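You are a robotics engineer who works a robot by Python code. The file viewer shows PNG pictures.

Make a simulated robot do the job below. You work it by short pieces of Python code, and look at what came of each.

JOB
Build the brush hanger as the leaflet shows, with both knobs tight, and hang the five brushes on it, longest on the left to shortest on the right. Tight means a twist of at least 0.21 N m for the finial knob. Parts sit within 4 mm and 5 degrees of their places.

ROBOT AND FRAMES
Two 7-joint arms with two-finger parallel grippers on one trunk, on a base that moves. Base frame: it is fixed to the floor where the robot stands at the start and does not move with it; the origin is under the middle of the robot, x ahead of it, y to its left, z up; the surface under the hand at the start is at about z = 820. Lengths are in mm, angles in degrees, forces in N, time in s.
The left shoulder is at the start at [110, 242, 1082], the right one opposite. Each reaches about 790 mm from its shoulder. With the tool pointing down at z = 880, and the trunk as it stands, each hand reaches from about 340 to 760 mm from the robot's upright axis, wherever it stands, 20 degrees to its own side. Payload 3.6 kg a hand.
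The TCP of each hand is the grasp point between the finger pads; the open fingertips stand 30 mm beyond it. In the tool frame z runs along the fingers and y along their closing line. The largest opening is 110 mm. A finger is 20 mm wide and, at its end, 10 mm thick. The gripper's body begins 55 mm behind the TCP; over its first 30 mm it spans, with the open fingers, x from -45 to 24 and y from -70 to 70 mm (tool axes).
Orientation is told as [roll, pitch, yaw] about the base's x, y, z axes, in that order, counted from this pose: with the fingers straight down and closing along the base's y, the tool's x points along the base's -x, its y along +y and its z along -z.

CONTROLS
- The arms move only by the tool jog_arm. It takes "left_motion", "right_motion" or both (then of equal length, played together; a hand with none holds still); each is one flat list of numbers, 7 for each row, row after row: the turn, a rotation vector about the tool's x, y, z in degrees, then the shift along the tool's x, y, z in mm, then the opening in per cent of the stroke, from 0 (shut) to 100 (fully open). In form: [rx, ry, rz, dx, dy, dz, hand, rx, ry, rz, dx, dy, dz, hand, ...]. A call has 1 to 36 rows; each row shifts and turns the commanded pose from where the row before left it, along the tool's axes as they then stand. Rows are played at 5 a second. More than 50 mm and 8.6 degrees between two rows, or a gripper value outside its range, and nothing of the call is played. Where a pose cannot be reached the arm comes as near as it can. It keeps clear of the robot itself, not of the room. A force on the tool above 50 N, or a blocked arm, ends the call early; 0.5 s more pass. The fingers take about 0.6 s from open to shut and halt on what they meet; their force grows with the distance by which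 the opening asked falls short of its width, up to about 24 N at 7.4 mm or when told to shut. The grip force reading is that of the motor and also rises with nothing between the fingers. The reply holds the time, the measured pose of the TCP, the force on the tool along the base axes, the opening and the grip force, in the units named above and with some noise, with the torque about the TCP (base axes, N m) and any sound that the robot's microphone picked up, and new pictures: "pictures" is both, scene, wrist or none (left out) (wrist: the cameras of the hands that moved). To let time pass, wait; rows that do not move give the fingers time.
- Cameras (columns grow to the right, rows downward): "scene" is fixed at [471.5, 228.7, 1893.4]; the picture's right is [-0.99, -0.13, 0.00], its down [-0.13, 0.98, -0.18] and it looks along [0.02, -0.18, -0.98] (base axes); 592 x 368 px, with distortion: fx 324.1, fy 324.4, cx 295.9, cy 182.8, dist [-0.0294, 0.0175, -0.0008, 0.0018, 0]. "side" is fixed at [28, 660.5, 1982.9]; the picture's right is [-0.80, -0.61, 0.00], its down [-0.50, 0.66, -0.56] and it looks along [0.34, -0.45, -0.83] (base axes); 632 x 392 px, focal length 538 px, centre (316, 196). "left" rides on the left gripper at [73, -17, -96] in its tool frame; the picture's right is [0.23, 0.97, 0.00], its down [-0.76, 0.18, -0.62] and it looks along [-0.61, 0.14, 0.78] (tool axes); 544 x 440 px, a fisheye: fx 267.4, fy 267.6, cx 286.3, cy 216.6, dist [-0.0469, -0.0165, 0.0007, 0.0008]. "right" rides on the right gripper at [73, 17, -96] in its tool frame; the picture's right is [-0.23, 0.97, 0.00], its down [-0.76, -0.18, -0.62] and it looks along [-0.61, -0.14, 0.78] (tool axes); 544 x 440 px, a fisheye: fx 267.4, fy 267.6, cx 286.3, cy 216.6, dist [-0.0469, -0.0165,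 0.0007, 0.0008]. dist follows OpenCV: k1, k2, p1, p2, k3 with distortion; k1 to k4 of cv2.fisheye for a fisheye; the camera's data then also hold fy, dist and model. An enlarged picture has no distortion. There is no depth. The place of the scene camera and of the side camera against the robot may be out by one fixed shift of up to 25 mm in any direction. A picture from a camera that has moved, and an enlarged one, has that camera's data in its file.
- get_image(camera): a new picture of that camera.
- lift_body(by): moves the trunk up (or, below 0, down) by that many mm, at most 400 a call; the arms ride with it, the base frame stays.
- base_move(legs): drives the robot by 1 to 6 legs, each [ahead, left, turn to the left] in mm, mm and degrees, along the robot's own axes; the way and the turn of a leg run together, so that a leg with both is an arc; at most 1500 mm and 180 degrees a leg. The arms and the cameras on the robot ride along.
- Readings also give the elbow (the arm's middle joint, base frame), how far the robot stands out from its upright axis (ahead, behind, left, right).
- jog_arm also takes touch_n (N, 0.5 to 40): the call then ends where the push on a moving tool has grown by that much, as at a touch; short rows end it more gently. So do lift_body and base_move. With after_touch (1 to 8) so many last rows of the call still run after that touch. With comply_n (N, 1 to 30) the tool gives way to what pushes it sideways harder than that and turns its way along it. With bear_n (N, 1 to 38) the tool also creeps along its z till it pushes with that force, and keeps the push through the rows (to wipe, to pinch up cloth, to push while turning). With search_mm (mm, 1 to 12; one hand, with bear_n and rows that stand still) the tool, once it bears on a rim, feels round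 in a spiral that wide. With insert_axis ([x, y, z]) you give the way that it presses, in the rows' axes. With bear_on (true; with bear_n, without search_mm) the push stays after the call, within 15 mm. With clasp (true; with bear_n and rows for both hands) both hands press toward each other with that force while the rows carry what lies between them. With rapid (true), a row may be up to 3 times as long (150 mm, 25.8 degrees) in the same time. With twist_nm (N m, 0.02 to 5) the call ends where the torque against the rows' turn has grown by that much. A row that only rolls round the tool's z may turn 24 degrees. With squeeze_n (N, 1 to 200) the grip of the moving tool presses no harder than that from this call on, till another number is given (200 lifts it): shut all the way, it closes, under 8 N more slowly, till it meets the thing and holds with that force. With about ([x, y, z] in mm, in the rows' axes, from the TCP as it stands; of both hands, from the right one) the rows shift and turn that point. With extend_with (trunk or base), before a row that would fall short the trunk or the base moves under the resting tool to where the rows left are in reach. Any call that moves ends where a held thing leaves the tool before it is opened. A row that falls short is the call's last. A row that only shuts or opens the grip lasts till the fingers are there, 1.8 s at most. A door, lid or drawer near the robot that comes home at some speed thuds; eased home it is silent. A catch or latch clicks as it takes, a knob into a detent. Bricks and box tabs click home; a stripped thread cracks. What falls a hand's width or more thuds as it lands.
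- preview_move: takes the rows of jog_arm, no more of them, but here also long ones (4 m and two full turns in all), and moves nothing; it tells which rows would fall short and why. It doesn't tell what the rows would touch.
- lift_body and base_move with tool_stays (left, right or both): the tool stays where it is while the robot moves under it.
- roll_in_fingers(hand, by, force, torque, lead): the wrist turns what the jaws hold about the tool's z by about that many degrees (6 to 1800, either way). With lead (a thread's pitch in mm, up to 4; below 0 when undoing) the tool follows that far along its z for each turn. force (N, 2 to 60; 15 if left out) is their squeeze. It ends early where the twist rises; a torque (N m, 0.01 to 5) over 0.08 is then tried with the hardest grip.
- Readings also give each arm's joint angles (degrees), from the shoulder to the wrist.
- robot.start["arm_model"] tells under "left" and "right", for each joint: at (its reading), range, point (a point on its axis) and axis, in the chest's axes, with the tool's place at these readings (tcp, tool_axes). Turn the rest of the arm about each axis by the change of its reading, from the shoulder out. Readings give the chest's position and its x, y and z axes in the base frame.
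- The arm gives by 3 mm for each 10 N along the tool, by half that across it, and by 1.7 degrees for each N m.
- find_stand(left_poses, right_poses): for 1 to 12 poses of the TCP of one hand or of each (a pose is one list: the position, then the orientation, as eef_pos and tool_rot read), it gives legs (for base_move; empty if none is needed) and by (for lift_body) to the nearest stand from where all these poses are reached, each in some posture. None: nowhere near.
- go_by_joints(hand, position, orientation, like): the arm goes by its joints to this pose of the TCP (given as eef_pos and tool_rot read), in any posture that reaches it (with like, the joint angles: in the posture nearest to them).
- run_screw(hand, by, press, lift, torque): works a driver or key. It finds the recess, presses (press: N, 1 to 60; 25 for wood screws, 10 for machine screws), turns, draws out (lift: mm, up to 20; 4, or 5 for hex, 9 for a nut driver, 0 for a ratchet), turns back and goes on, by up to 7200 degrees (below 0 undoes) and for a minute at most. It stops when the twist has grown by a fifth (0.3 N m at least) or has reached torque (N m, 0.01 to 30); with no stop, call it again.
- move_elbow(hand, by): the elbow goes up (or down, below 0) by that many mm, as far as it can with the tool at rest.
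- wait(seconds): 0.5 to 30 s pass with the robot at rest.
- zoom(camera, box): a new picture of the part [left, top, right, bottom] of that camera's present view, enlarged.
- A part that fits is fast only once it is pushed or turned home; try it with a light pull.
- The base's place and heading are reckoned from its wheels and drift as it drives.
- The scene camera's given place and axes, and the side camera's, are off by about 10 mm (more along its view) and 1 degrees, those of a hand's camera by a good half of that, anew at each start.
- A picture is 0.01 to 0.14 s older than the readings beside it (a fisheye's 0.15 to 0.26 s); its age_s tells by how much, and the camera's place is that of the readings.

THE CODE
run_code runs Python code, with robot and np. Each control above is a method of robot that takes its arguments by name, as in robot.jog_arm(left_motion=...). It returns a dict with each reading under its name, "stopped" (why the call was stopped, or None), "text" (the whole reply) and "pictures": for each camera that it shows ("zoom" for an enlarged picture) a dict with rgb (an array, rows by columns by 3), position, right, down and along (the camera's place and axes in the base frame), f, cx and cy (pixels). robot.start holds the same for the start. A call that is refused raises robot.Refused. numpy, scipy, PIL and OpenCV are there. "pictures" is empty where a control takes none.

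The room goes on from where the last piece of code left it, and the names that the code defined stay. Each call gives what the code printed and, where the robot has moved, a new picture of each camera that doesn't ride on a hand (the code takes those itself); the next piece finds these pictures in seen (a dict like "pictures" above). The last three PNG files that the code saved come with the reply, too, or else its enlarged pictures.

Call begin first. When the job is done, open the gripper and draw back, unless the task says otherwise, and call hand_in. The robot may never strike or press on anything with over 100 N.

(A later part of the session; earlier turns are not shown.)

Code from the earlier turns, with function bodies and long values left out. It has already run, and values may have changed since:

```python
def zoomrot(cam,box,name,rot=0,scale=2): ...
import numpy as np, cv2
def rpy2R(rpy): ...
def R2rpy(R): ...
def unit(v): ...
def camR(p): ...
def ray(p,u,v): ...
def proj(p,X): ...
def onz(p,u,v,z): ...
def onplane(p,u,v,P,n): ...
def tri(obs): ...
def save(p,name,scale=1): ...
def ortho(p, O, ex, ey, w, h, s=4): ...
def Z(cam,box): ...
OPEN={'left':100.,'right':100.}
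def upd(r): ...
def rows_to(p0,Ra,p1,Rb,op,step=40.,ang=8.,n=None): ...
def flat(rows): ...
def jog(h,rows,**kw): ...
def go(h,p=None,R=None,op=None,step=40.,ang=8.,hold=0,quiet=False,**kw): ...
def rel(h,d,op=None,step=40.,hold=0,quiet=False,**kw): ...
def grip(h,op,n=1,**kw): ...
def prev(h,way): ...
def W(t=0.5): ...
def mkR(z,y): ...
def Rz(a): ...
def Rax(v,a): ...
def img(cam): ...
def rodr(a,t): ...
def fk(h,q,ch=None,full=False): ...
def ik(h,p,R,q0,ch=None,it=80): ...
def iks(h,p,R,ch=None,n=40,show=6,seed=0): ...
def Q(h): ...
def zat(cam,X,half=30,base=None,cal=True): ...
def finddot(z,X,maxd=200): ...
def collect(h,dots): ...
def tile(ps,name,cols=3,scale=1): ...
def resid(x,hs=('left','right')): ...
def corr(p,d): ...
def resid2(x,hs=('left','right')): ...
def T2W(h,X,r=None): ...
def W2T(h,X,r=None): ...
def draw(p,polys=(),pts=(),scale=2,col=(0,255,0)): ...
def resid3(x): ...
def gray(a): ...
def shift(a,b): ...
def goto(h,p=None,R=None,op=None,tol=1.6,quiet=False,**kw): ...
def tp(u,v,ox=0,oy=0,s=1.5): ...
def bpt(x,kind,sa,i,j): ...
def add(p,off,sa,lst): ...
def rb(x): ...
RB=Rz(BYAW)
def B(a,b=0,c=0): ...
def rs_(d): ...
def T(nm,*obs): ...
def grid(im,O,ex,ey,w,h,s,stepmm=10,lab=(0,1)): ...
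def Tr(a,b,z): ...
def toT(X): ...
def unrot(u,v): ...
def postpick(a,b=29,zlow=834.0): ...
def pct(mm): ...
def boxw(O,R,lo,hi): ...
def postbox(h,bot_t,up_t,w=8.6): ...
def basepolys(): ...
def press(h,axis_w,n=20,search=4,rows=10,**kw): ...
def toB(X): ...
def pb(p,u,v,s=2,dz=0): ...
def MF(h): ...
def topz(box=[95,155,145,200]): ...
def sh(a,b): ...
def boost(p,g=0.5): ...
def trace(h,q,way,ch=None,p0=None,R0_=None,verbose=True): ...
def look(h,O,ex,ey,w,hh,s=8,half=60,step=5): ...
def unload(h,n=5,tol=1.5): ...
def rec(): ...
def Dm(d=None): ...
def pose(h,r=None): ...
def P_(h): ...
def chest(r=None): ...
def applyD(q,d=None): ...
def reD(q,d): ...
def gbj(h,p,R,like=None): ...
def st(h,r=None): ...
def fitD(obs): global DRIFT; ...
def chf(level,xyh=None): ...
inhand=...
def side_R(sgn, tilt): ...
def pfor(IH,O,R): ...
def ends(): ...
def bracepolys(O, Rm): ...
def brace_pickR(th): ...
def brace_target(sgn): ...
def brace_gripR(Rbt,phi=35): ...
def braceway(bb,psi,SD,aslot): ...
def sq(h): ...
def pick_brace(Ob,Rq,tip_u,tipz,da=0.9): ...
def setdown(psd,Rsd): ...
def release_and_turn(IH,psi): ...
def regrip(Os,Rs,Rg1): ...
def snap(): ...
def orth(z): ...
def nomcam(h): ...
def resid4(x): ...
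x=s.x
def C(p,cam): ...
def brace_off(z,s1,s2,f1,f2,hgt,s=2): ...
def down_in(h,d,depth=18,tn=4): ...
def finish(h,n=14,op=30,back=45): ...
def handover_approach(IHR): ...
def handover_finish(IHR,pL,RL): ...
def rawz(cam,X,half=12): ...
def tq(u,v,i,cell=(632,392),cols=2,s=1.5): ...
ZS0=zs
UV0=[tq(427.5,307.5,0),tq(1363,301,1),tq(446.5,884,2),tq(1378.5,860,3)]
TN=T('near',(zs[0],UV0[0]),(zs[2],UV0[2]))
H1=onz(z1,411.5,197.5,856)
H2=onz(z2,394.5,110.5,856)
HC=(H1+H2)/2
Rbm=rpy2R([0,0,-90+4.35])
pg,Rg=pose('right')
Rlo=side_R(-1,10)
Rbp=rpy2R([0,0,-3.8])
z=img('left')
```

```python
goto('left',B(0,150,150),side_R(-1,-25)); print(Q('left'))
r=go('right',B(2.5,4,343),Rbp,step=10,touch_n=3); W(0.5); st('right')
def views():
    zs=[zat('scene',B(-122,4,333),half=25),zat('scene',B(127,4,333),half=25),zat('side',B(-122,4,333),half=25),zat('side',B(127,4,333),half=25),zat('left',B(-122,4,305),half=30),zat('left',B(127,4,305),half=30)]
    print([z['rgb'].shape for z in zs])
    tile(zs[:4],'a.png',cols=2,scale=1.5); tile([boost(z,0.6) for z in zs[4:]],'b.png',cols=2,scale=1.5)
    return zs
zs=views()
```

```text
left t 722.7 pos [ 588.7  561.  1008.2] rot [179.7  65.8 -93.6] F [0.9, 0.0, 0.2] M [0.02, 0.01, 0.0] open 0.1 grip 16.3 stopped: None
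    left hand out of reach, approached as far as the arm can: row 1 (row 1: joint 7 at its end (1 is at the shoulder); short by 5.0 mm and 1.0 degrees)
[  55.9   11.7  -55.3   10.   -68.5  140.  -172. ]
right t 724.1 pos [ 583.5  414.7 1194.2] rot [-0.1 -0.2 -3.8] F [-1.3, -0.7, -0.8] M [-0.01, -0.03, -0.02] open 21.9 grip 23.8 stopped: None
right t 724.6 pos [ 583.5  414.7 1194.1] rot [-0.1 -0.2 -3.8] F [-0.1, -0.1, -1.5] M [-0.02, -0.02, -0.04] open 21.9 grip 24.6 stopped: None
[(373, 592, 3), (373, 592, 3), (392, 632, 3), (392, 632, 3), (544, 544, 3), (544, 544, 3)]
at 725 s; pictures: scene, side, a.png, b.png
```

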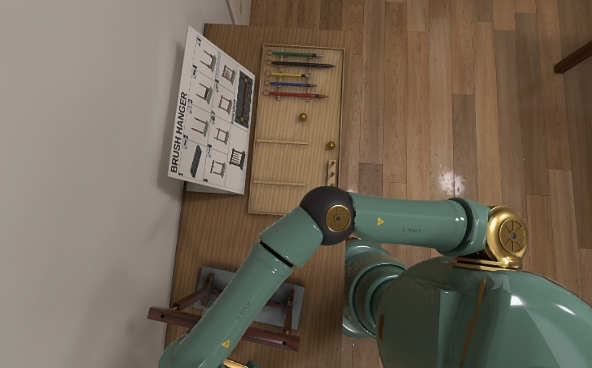

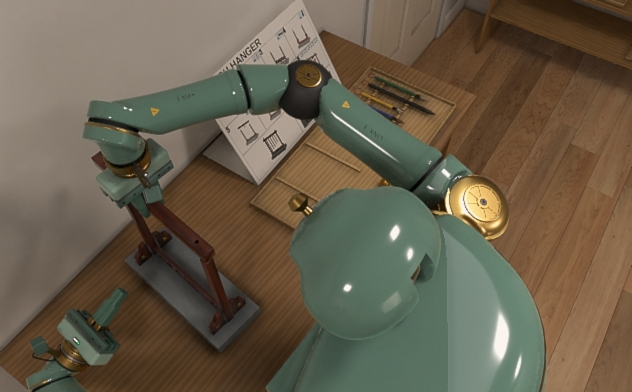

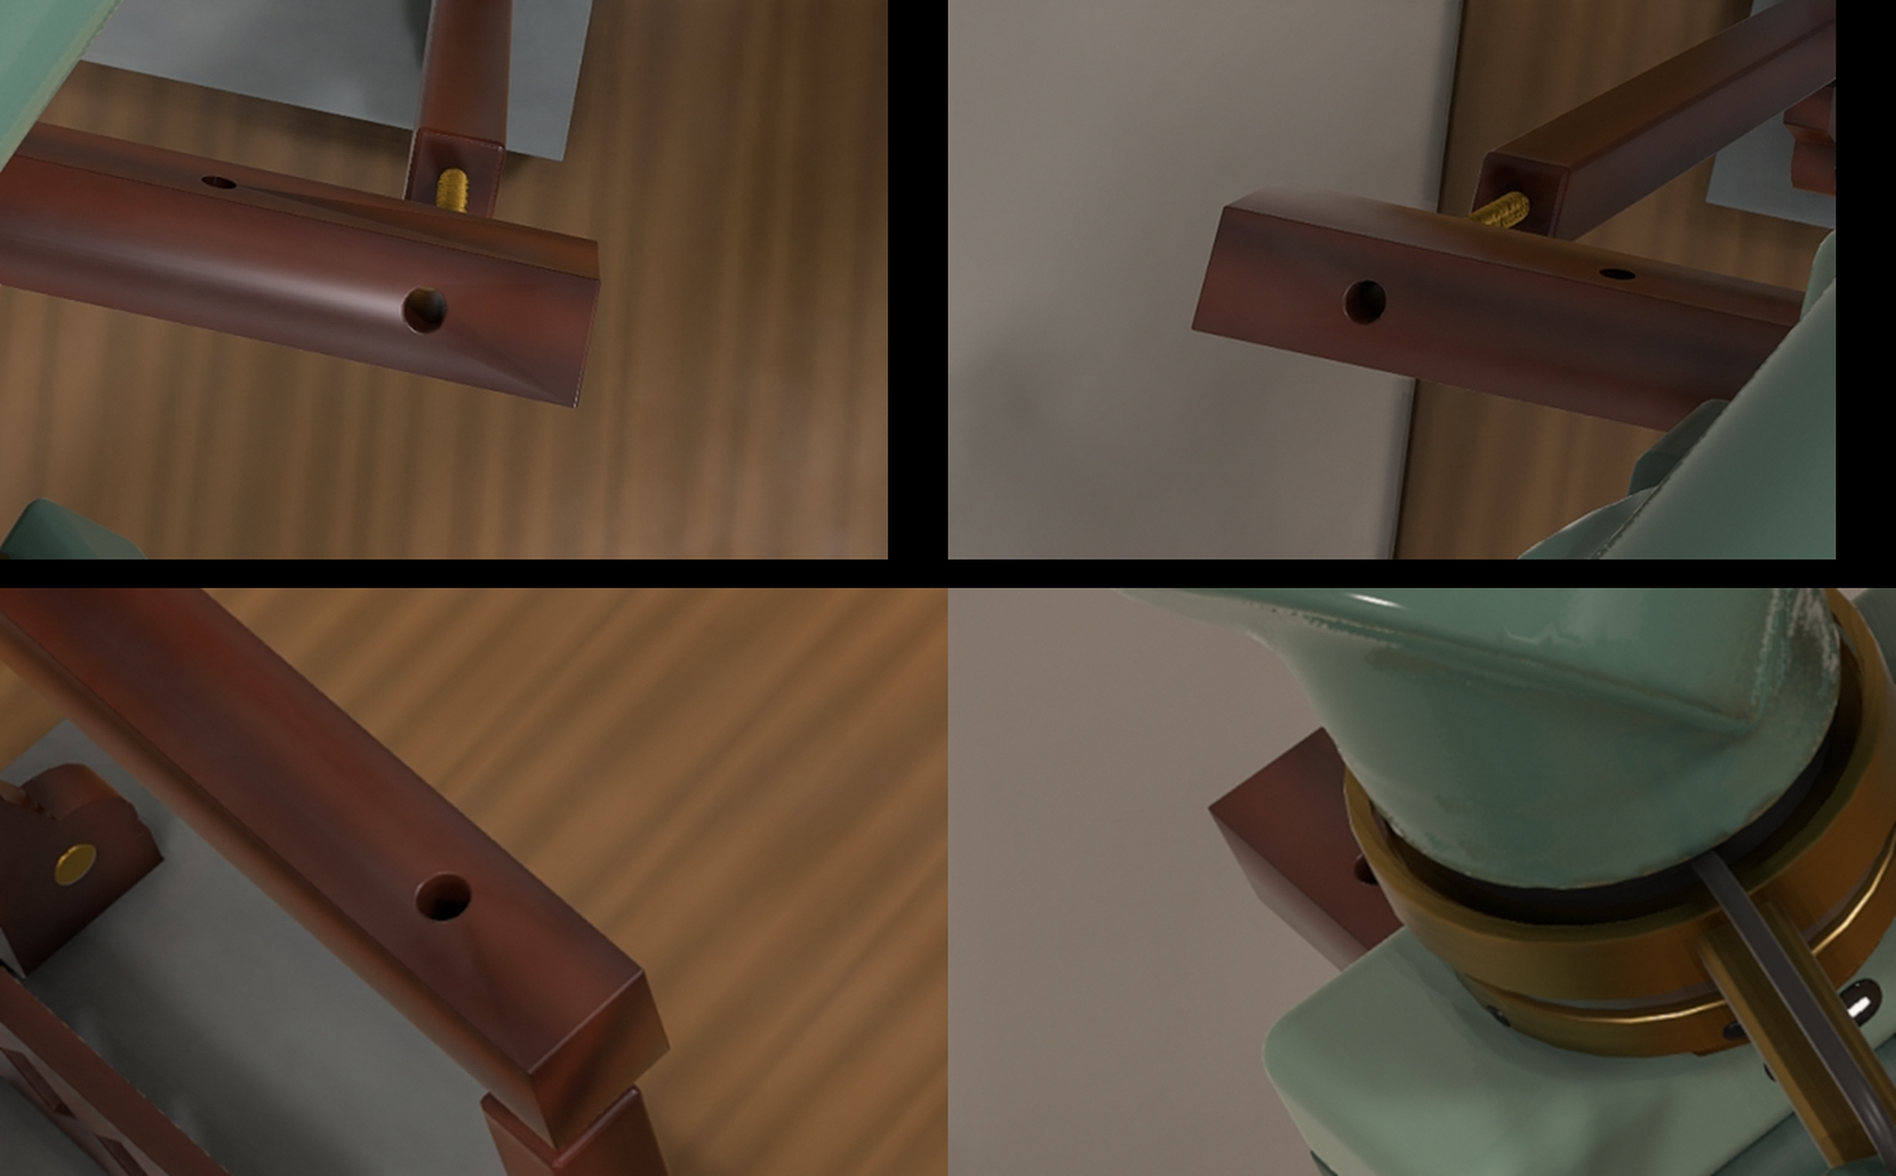

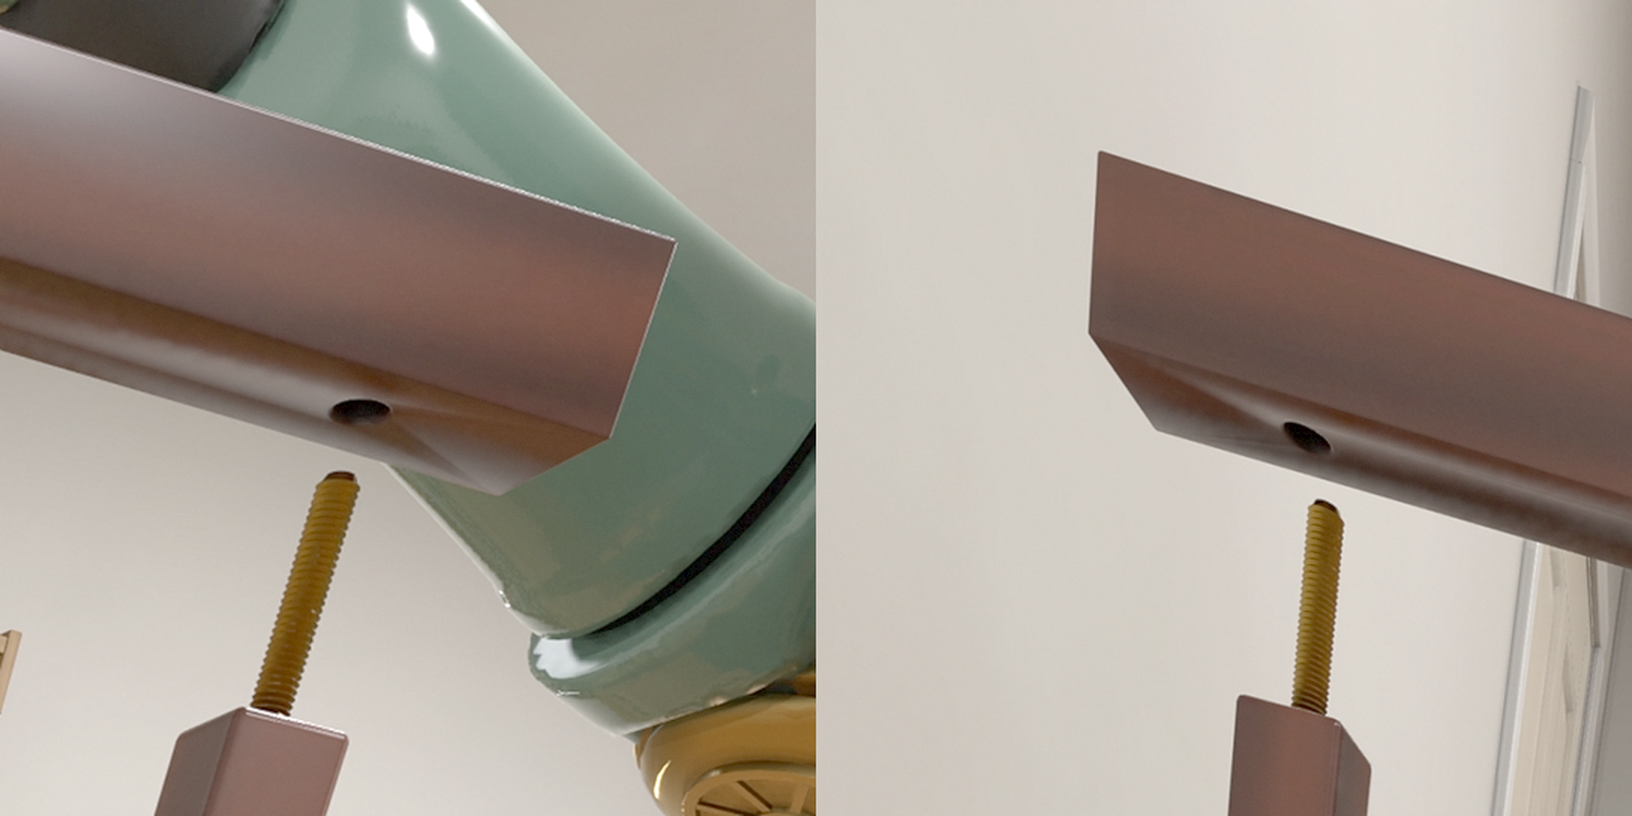

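```python
def shifted(p,d):
    q=dict(p); q['position']=np.array(p['position'],float)+np.array(d,float); return q
def tl(u,v,i): return tq(u,v,i,cell=(544,544))
def offs(zs,sn,sf,ln,lf,tn,tf):
    tN=tri([(ZS0[0],UV0[0]),(zs[4],tl(*tn,0))]); tF=tri([(ZS0[1],UV0[1]),(zs[5],tl(*tf,1))])
    hN=tri([(shifted(zs[0],[0,0,-23]),tq(*sn,0)),(zs[4],tl(*ln,0))]); hF=tri([(shifted(zs[1],[0,0,-23]),tq(*sf,1)),(zs[5],tl(*lf,1))])
    for nm,t,h in (('near',tN,hN),('far',tF,hF)):
        print(nm,'tip',toB(t[0]).round(1),np.round(t[1],1),'hole',toB(h[0]).round(1),np.round(h[1],1),'hole-tip',(toB(h[0])-toB(t[0])).round(1))
    return tN[0],tF[0],hN[0],hF[0]
o=offs(zs,(424,311),(1364,302),(359.5,411.5),(1307,438),(339,476),(1325,505))
x=tri([(zs[0],tq(424,311,0)),(zs[2],tq(443,897,2))]); print(toB(x[0])-toB(TN),x[1])
```

```text
Traceback (most recent call last):
  File "code133", line 10, in <module>
    o=offs(zs,(424,311),(1364,302),(359.5,411.5),(1307,438),(339,476),(1325,505))
  File "code133", line 5, in offs
    tN=tri([(ZS0[0],UV0[0]),(zs[4],tl(*tn,0))]); tF=tri([(ZS0[1],UV0[1]),(zs[5],tl(*tf,1))])
ValueError: not enough values to unpack (expected 3, got 2)
at 725 s; pictures: none, as the robot has not moved
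```

```python
def tr(*obs): return tri([(p,uv[0],uv[1]) for p,uv in obs])
def offs(zs,sn,sf,ln,lf,tn,tf):
    tN=tr((ZS0[0],UV0[0]),(zs[4],tl(*tn,0))); tF=tr((ZS0[1],UV0[1]),(zs[5],tl(*tf,1)))
    hN=tr((shifted(zs[0],[0,0,-23]),tq(*sn,0)),(zs[4],tl(*ln,0))); hF=tr((shifted(zs[1],[0,0,-23]),tq(*sf,1)),(zs[5],tl(*lf,1)))
    for nm,t,h in (('near',tN,hN),('far',tF,hF)):
        print(nm,'tip',toB(t[0]).round(1),np.round(t[1],1),'hole',toB(h[0]).round(1),np.round(h[1],1),'hole-tip',(toB(h[0])-toB(t[0])).round(1))
    return tN[0],tF[0],hN[0],hF[0]
o=offs(zs,(424,311),(1364,302),(359.5,411.5),(1307,438),(339,476),(1325,505))
x=tr((zs[0],tq(424,311,0)),(zs[2],tq(443,897,2))); print(toB(x[0])-toB(TN),x[1])
```

```text
near tip [-122.1    3.8  305.9] [0.2 0.2] hole [-119.3    9.5  311.2] [0.2 0.2] hole-tip [2.8 5.8 5.3]
far tip [124.3   1.4 308.7] [2.2 2.2] hole [126.8   5.6 315.7] [2.6 2.6] hole-tip [2.5 4.3 7. ]
[ 2.75  5.09 30.49] [0.8074445806761016, 0.8074445806761706]
at 725 s; pictures: none, as the robot has not moved
```

```python
def relB(h,d,yaw=0,**kw):
    p,R=pose(h); dw=RB@np.array(d,float)
    row=list(R.T@np.array([0,0,yaw]))+list(R.T@dw)+[OPEN[h]]
    r=jog(h,[row]+[[0,0,0,0,0,0,OPEN[h]]]*2,**kw); st(h); return r
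relB('right',[-2.6,-4.9,-2.5],yaw=0.27); W(0.5); st('right')
zs=views()
```

```text
right t 725.3 pos [ 580.6  410.  1191.2] rot [-0.1 -0.1 -3.2] F [-0.5, -0.2, -1.7] M [0.0, 0.0, -0.03] open 21.9 grip 24.1 stopped: None
right t 725.8 pos [ 580.3  410.  1191.2] rot [-0.1 -0.1 -3.2] F [0.8, 0.9, -1.0] M [0.0, 0.04, -0.03] open 21.9 grip 24.4 stopped: None
[(373, 592, 3), (373, 592, 3), (392, 632, 3), (392, 632, 3), (544, 544, 3), (544, 544, 3)]
at 726 s; pictures: scene, side, a.png, b.png
```

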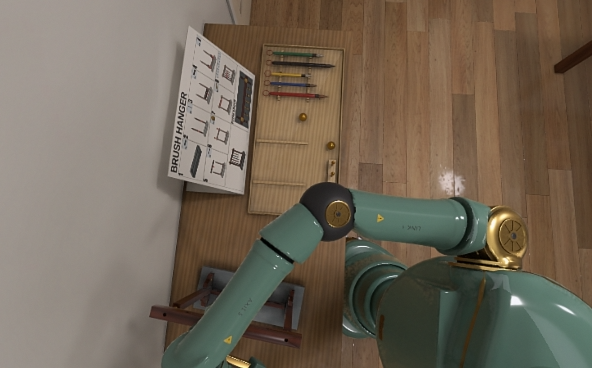

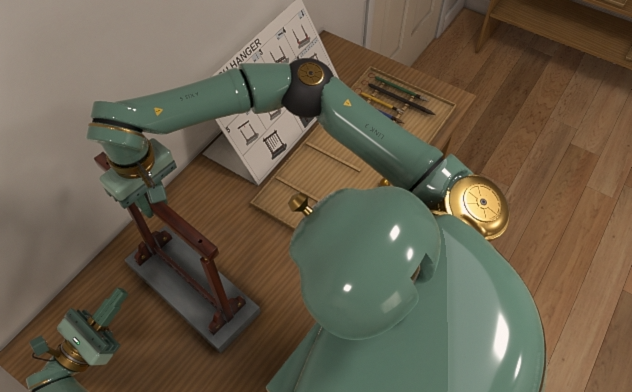

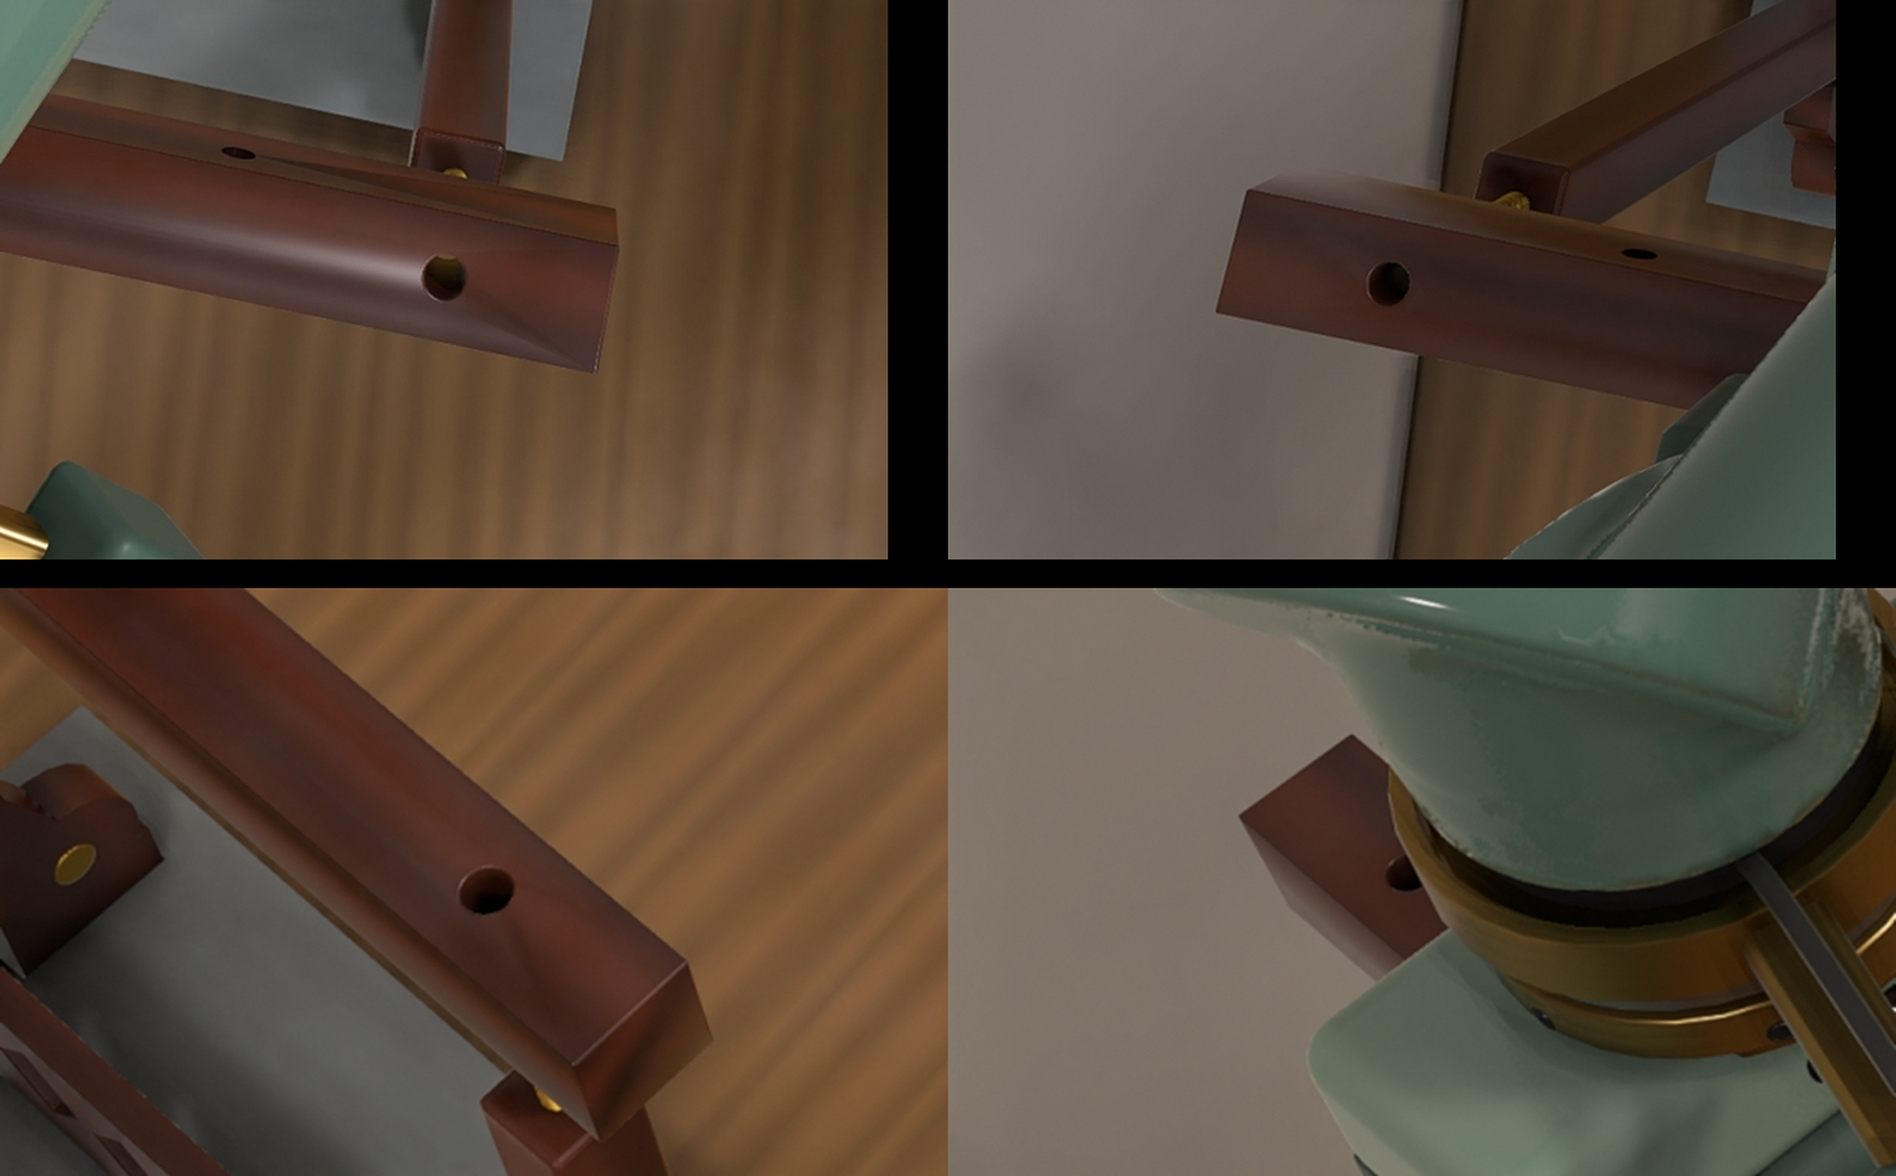

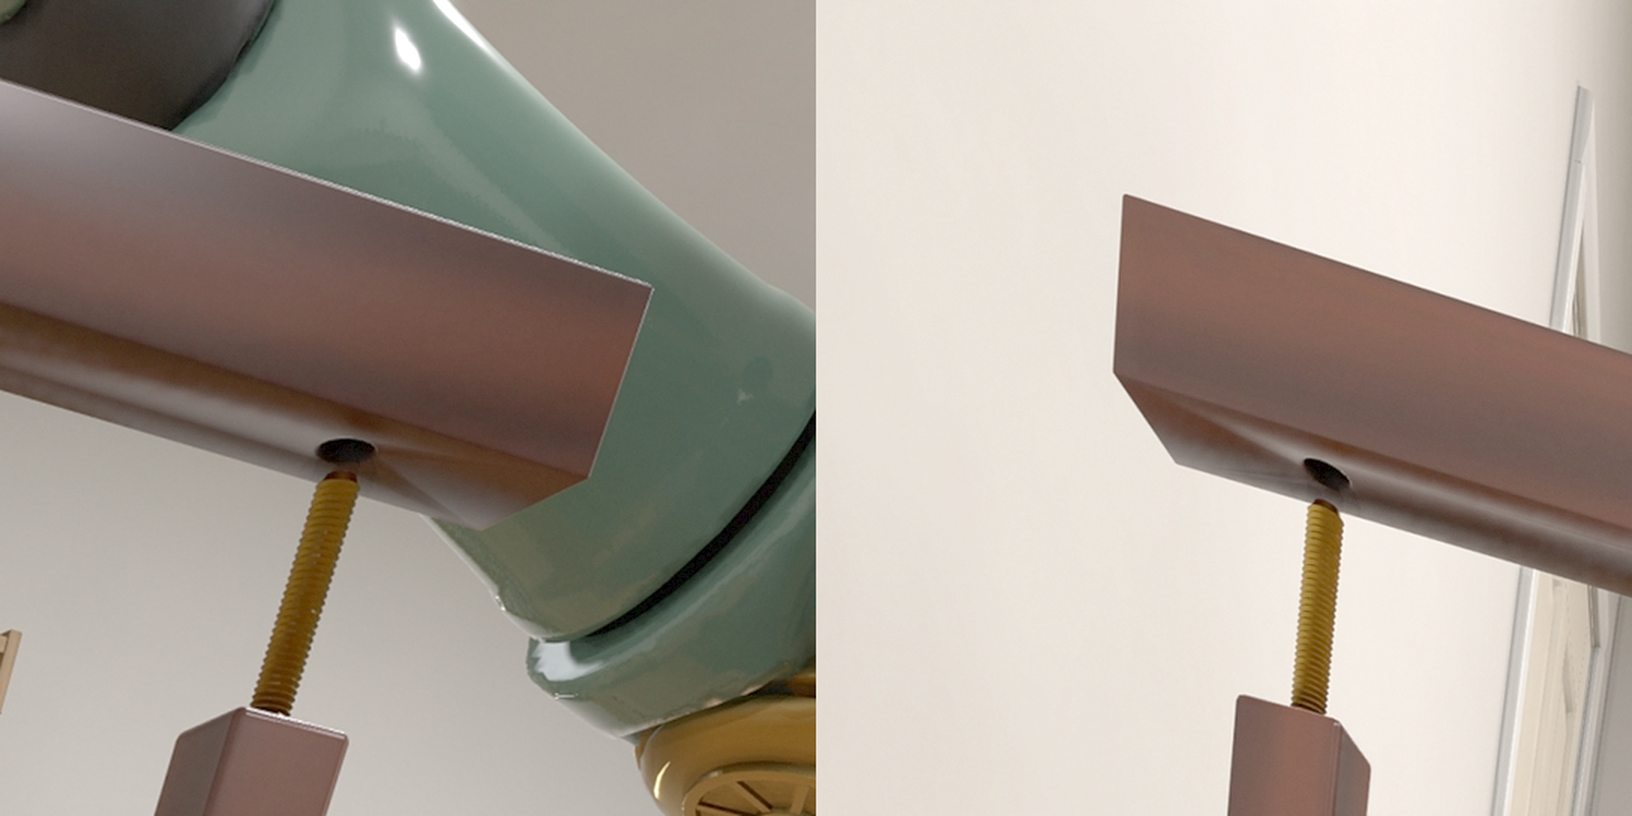

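```python
o=offs(zs,(444,277.5),(1388.5,284),(346,451.5),(1326.5,473.5),(339,476),(1325,505))
dn=toB(o[2])-toB(o[0]); df=toB(o[3])-toB(o[1])
if max(np.abs(dn[:2]).max(),np.abs(df[:2]).max())<1.0:
    r=jog('right',[[0,0,0,0,0,1.5,0]]*8,touch_n=3); st('right'); W(0.5); st('right')
    zs=views()
```

```text
near tip [-122.1    3.8  305.9] [0.2 0.2] hole [-121.8    4.   308.8] [0.1 0.1] hole-tip [0.2 0.3 2.9]
far tip [124.3   1.4 308.7] [2.2 2.2] hole [124.3   2.7 312.9] [2.6 2.6] hole-tip [-0.   1.3  4.2]
at 726 s; pictures: none, as the robot has not moved
```

```python
relB('right',[-0.1,-0.8,-1.5],yaw=-0.23); W(0.5)
r=jog('right',[[0,0,0,0,0,1.5,0]]*7,touch_n=3); st('right'); W(0.5); st('right')
zs=views()
```

```text
right t 726.5 pos [ 580.9  410.1 1189.5] rot [-0.1 -0.1 -3.2] F [-0.1, -0.2, -1.4] M [-0.02, -0.01, 0.0] open 21.9 grip 24.0 stopped: None
right t 728.9 pos [ 580.4  408.1 1180. ] rot [-0.1 -0.1 -3.2] F [0.0, 0.1, -1.4] M [-0.04, 0.02, -0.02] open 21.9 grip 24.1 stopped: None
right t 729.4 pos [ 580.4  408.1 1179.8] rot [-0.1 -0.1 -3.2] F [0.6, 0.0, -1.2] M [-0.01, 0.0, -0.01] open 21.9 grip 23.8 stopped: None
[(373, 592, 3), (373, 592, 3), (392, 632, 3), (392, 632, 3), (544, 544, 3), (544, 544, 3)]
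at 729 s; pictures: scene, side, a.png, b.png
```

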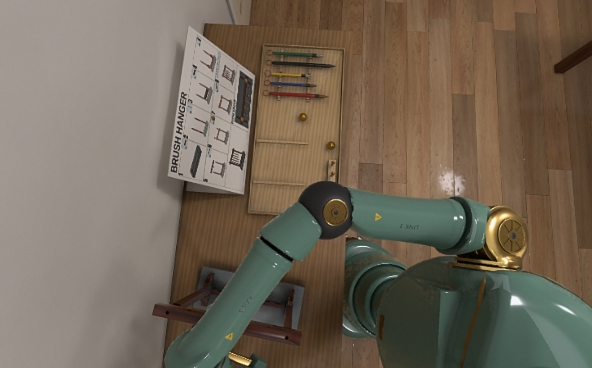

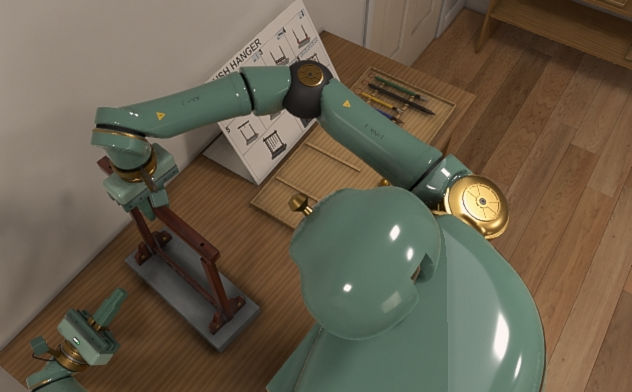

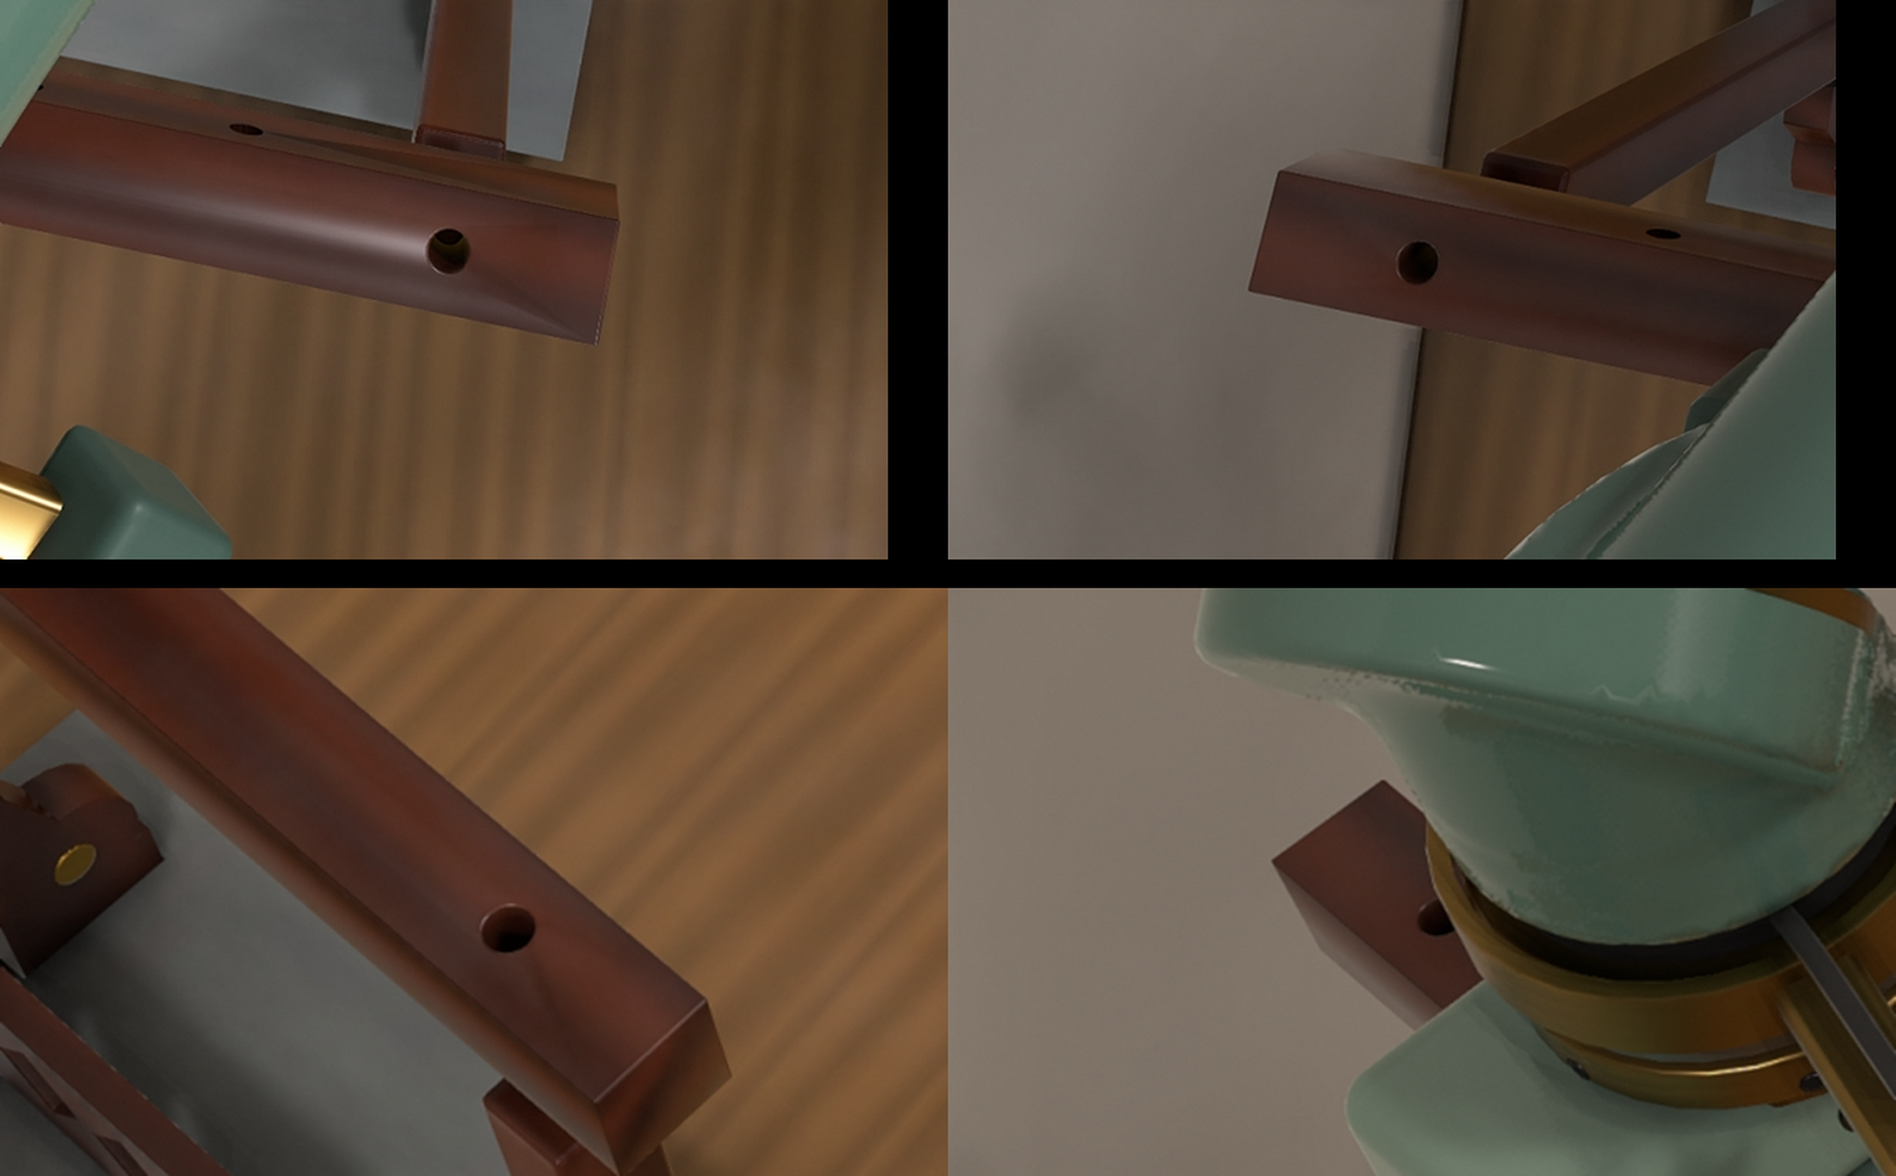

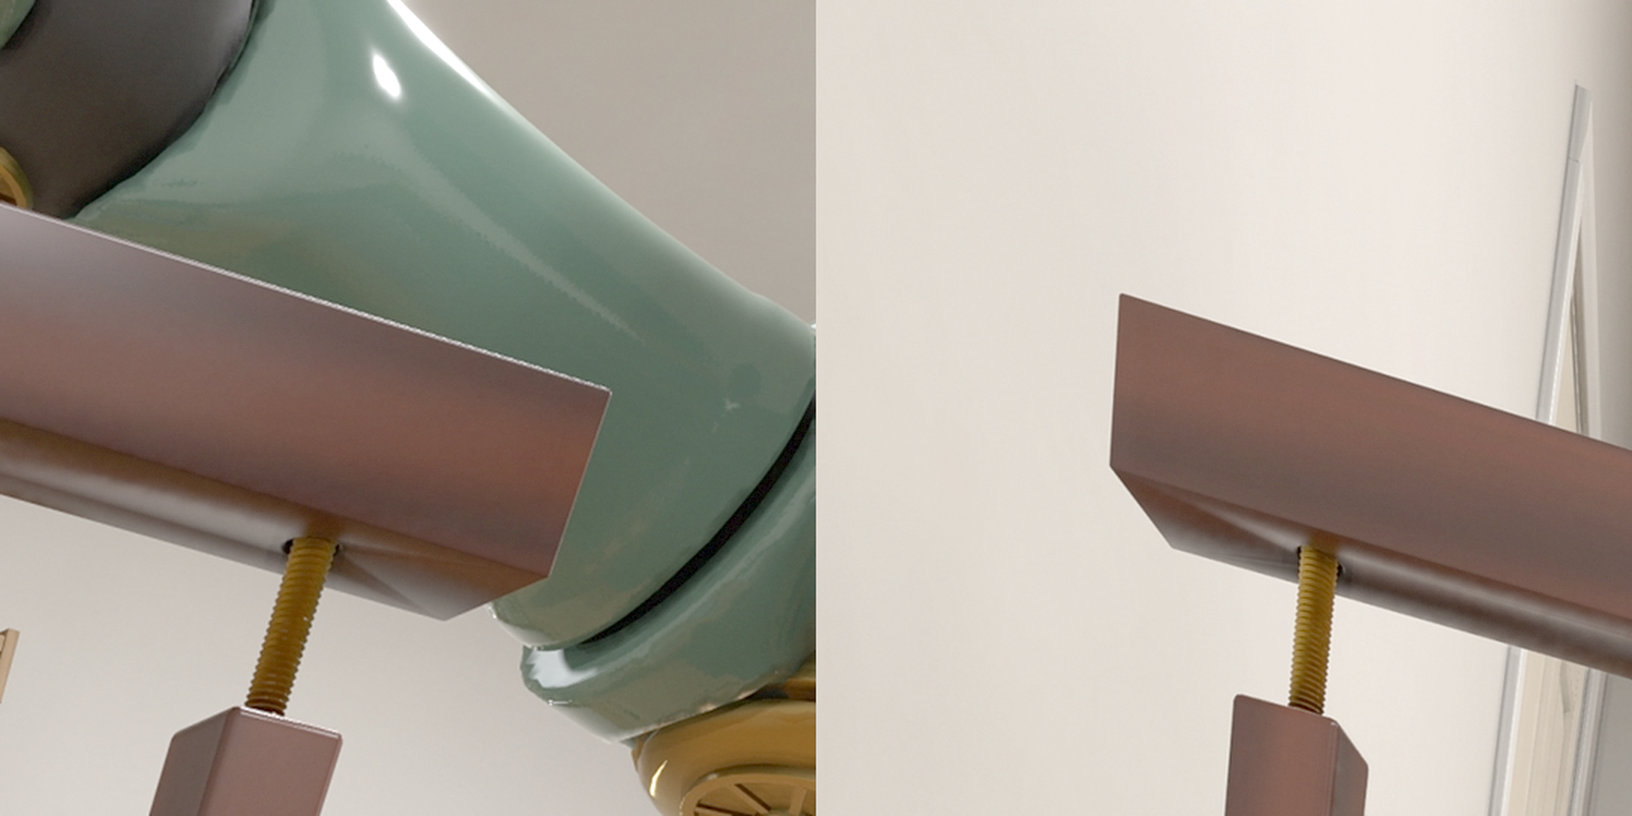

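```python
r=jog('right',[[0,0,0,0,0,2,0]]*16,touch_n=4); st('right'); W(0.5); st('right')
r=press('right',[0,0,-1],10,None,6); W(0.5); st('right')
zs=views()
```

```text
right t 733.0 pos [ 579.9  407.7 1154.5] rot [-0.1  0.  -3.2] F [-1.4, -0.4, -0.9] M [0.02, 0.05, -0.03] open 21.9 grip 23.9 stopped: stopped in row 15 (right hand): the force on the tool changed by as much as was asked; the commanded pose now lies on the row's line, as far along as the tool got
right t 733.5 pos [ 580.   407.7 1154.6] rot [-0.1  0.  -3.2] F [0.3, 0.2, -0.4] M [0.01, 0.03, -0.02] open 21.9 grip 24.5 stopped: None
right t 734.9 pos [ 579.9  407.2 1154.3] rot [ 0.2 -0.2 -3.4] F [0.4, 0.6, 7.8] M [0.01, 0.15, -0.01] open 21.9 grip 24.1 stopped: None
right t 735.4 pos [ 580.   407.4 1154.3] rot [ 0.2 -0.2 -3.4] F [0.1, 0.3, 8.9] M [-0.03, 0.16, -0.04] open 21.9 grip 24.2 stopped: None
[(373, 592, 3), (373, 592, 3), (392, 632, 3), (392, 632, 3), (544, 544, 3), (544, 544, 3)]
at 735 s; pictures: scene, side, a.png, b.png
```

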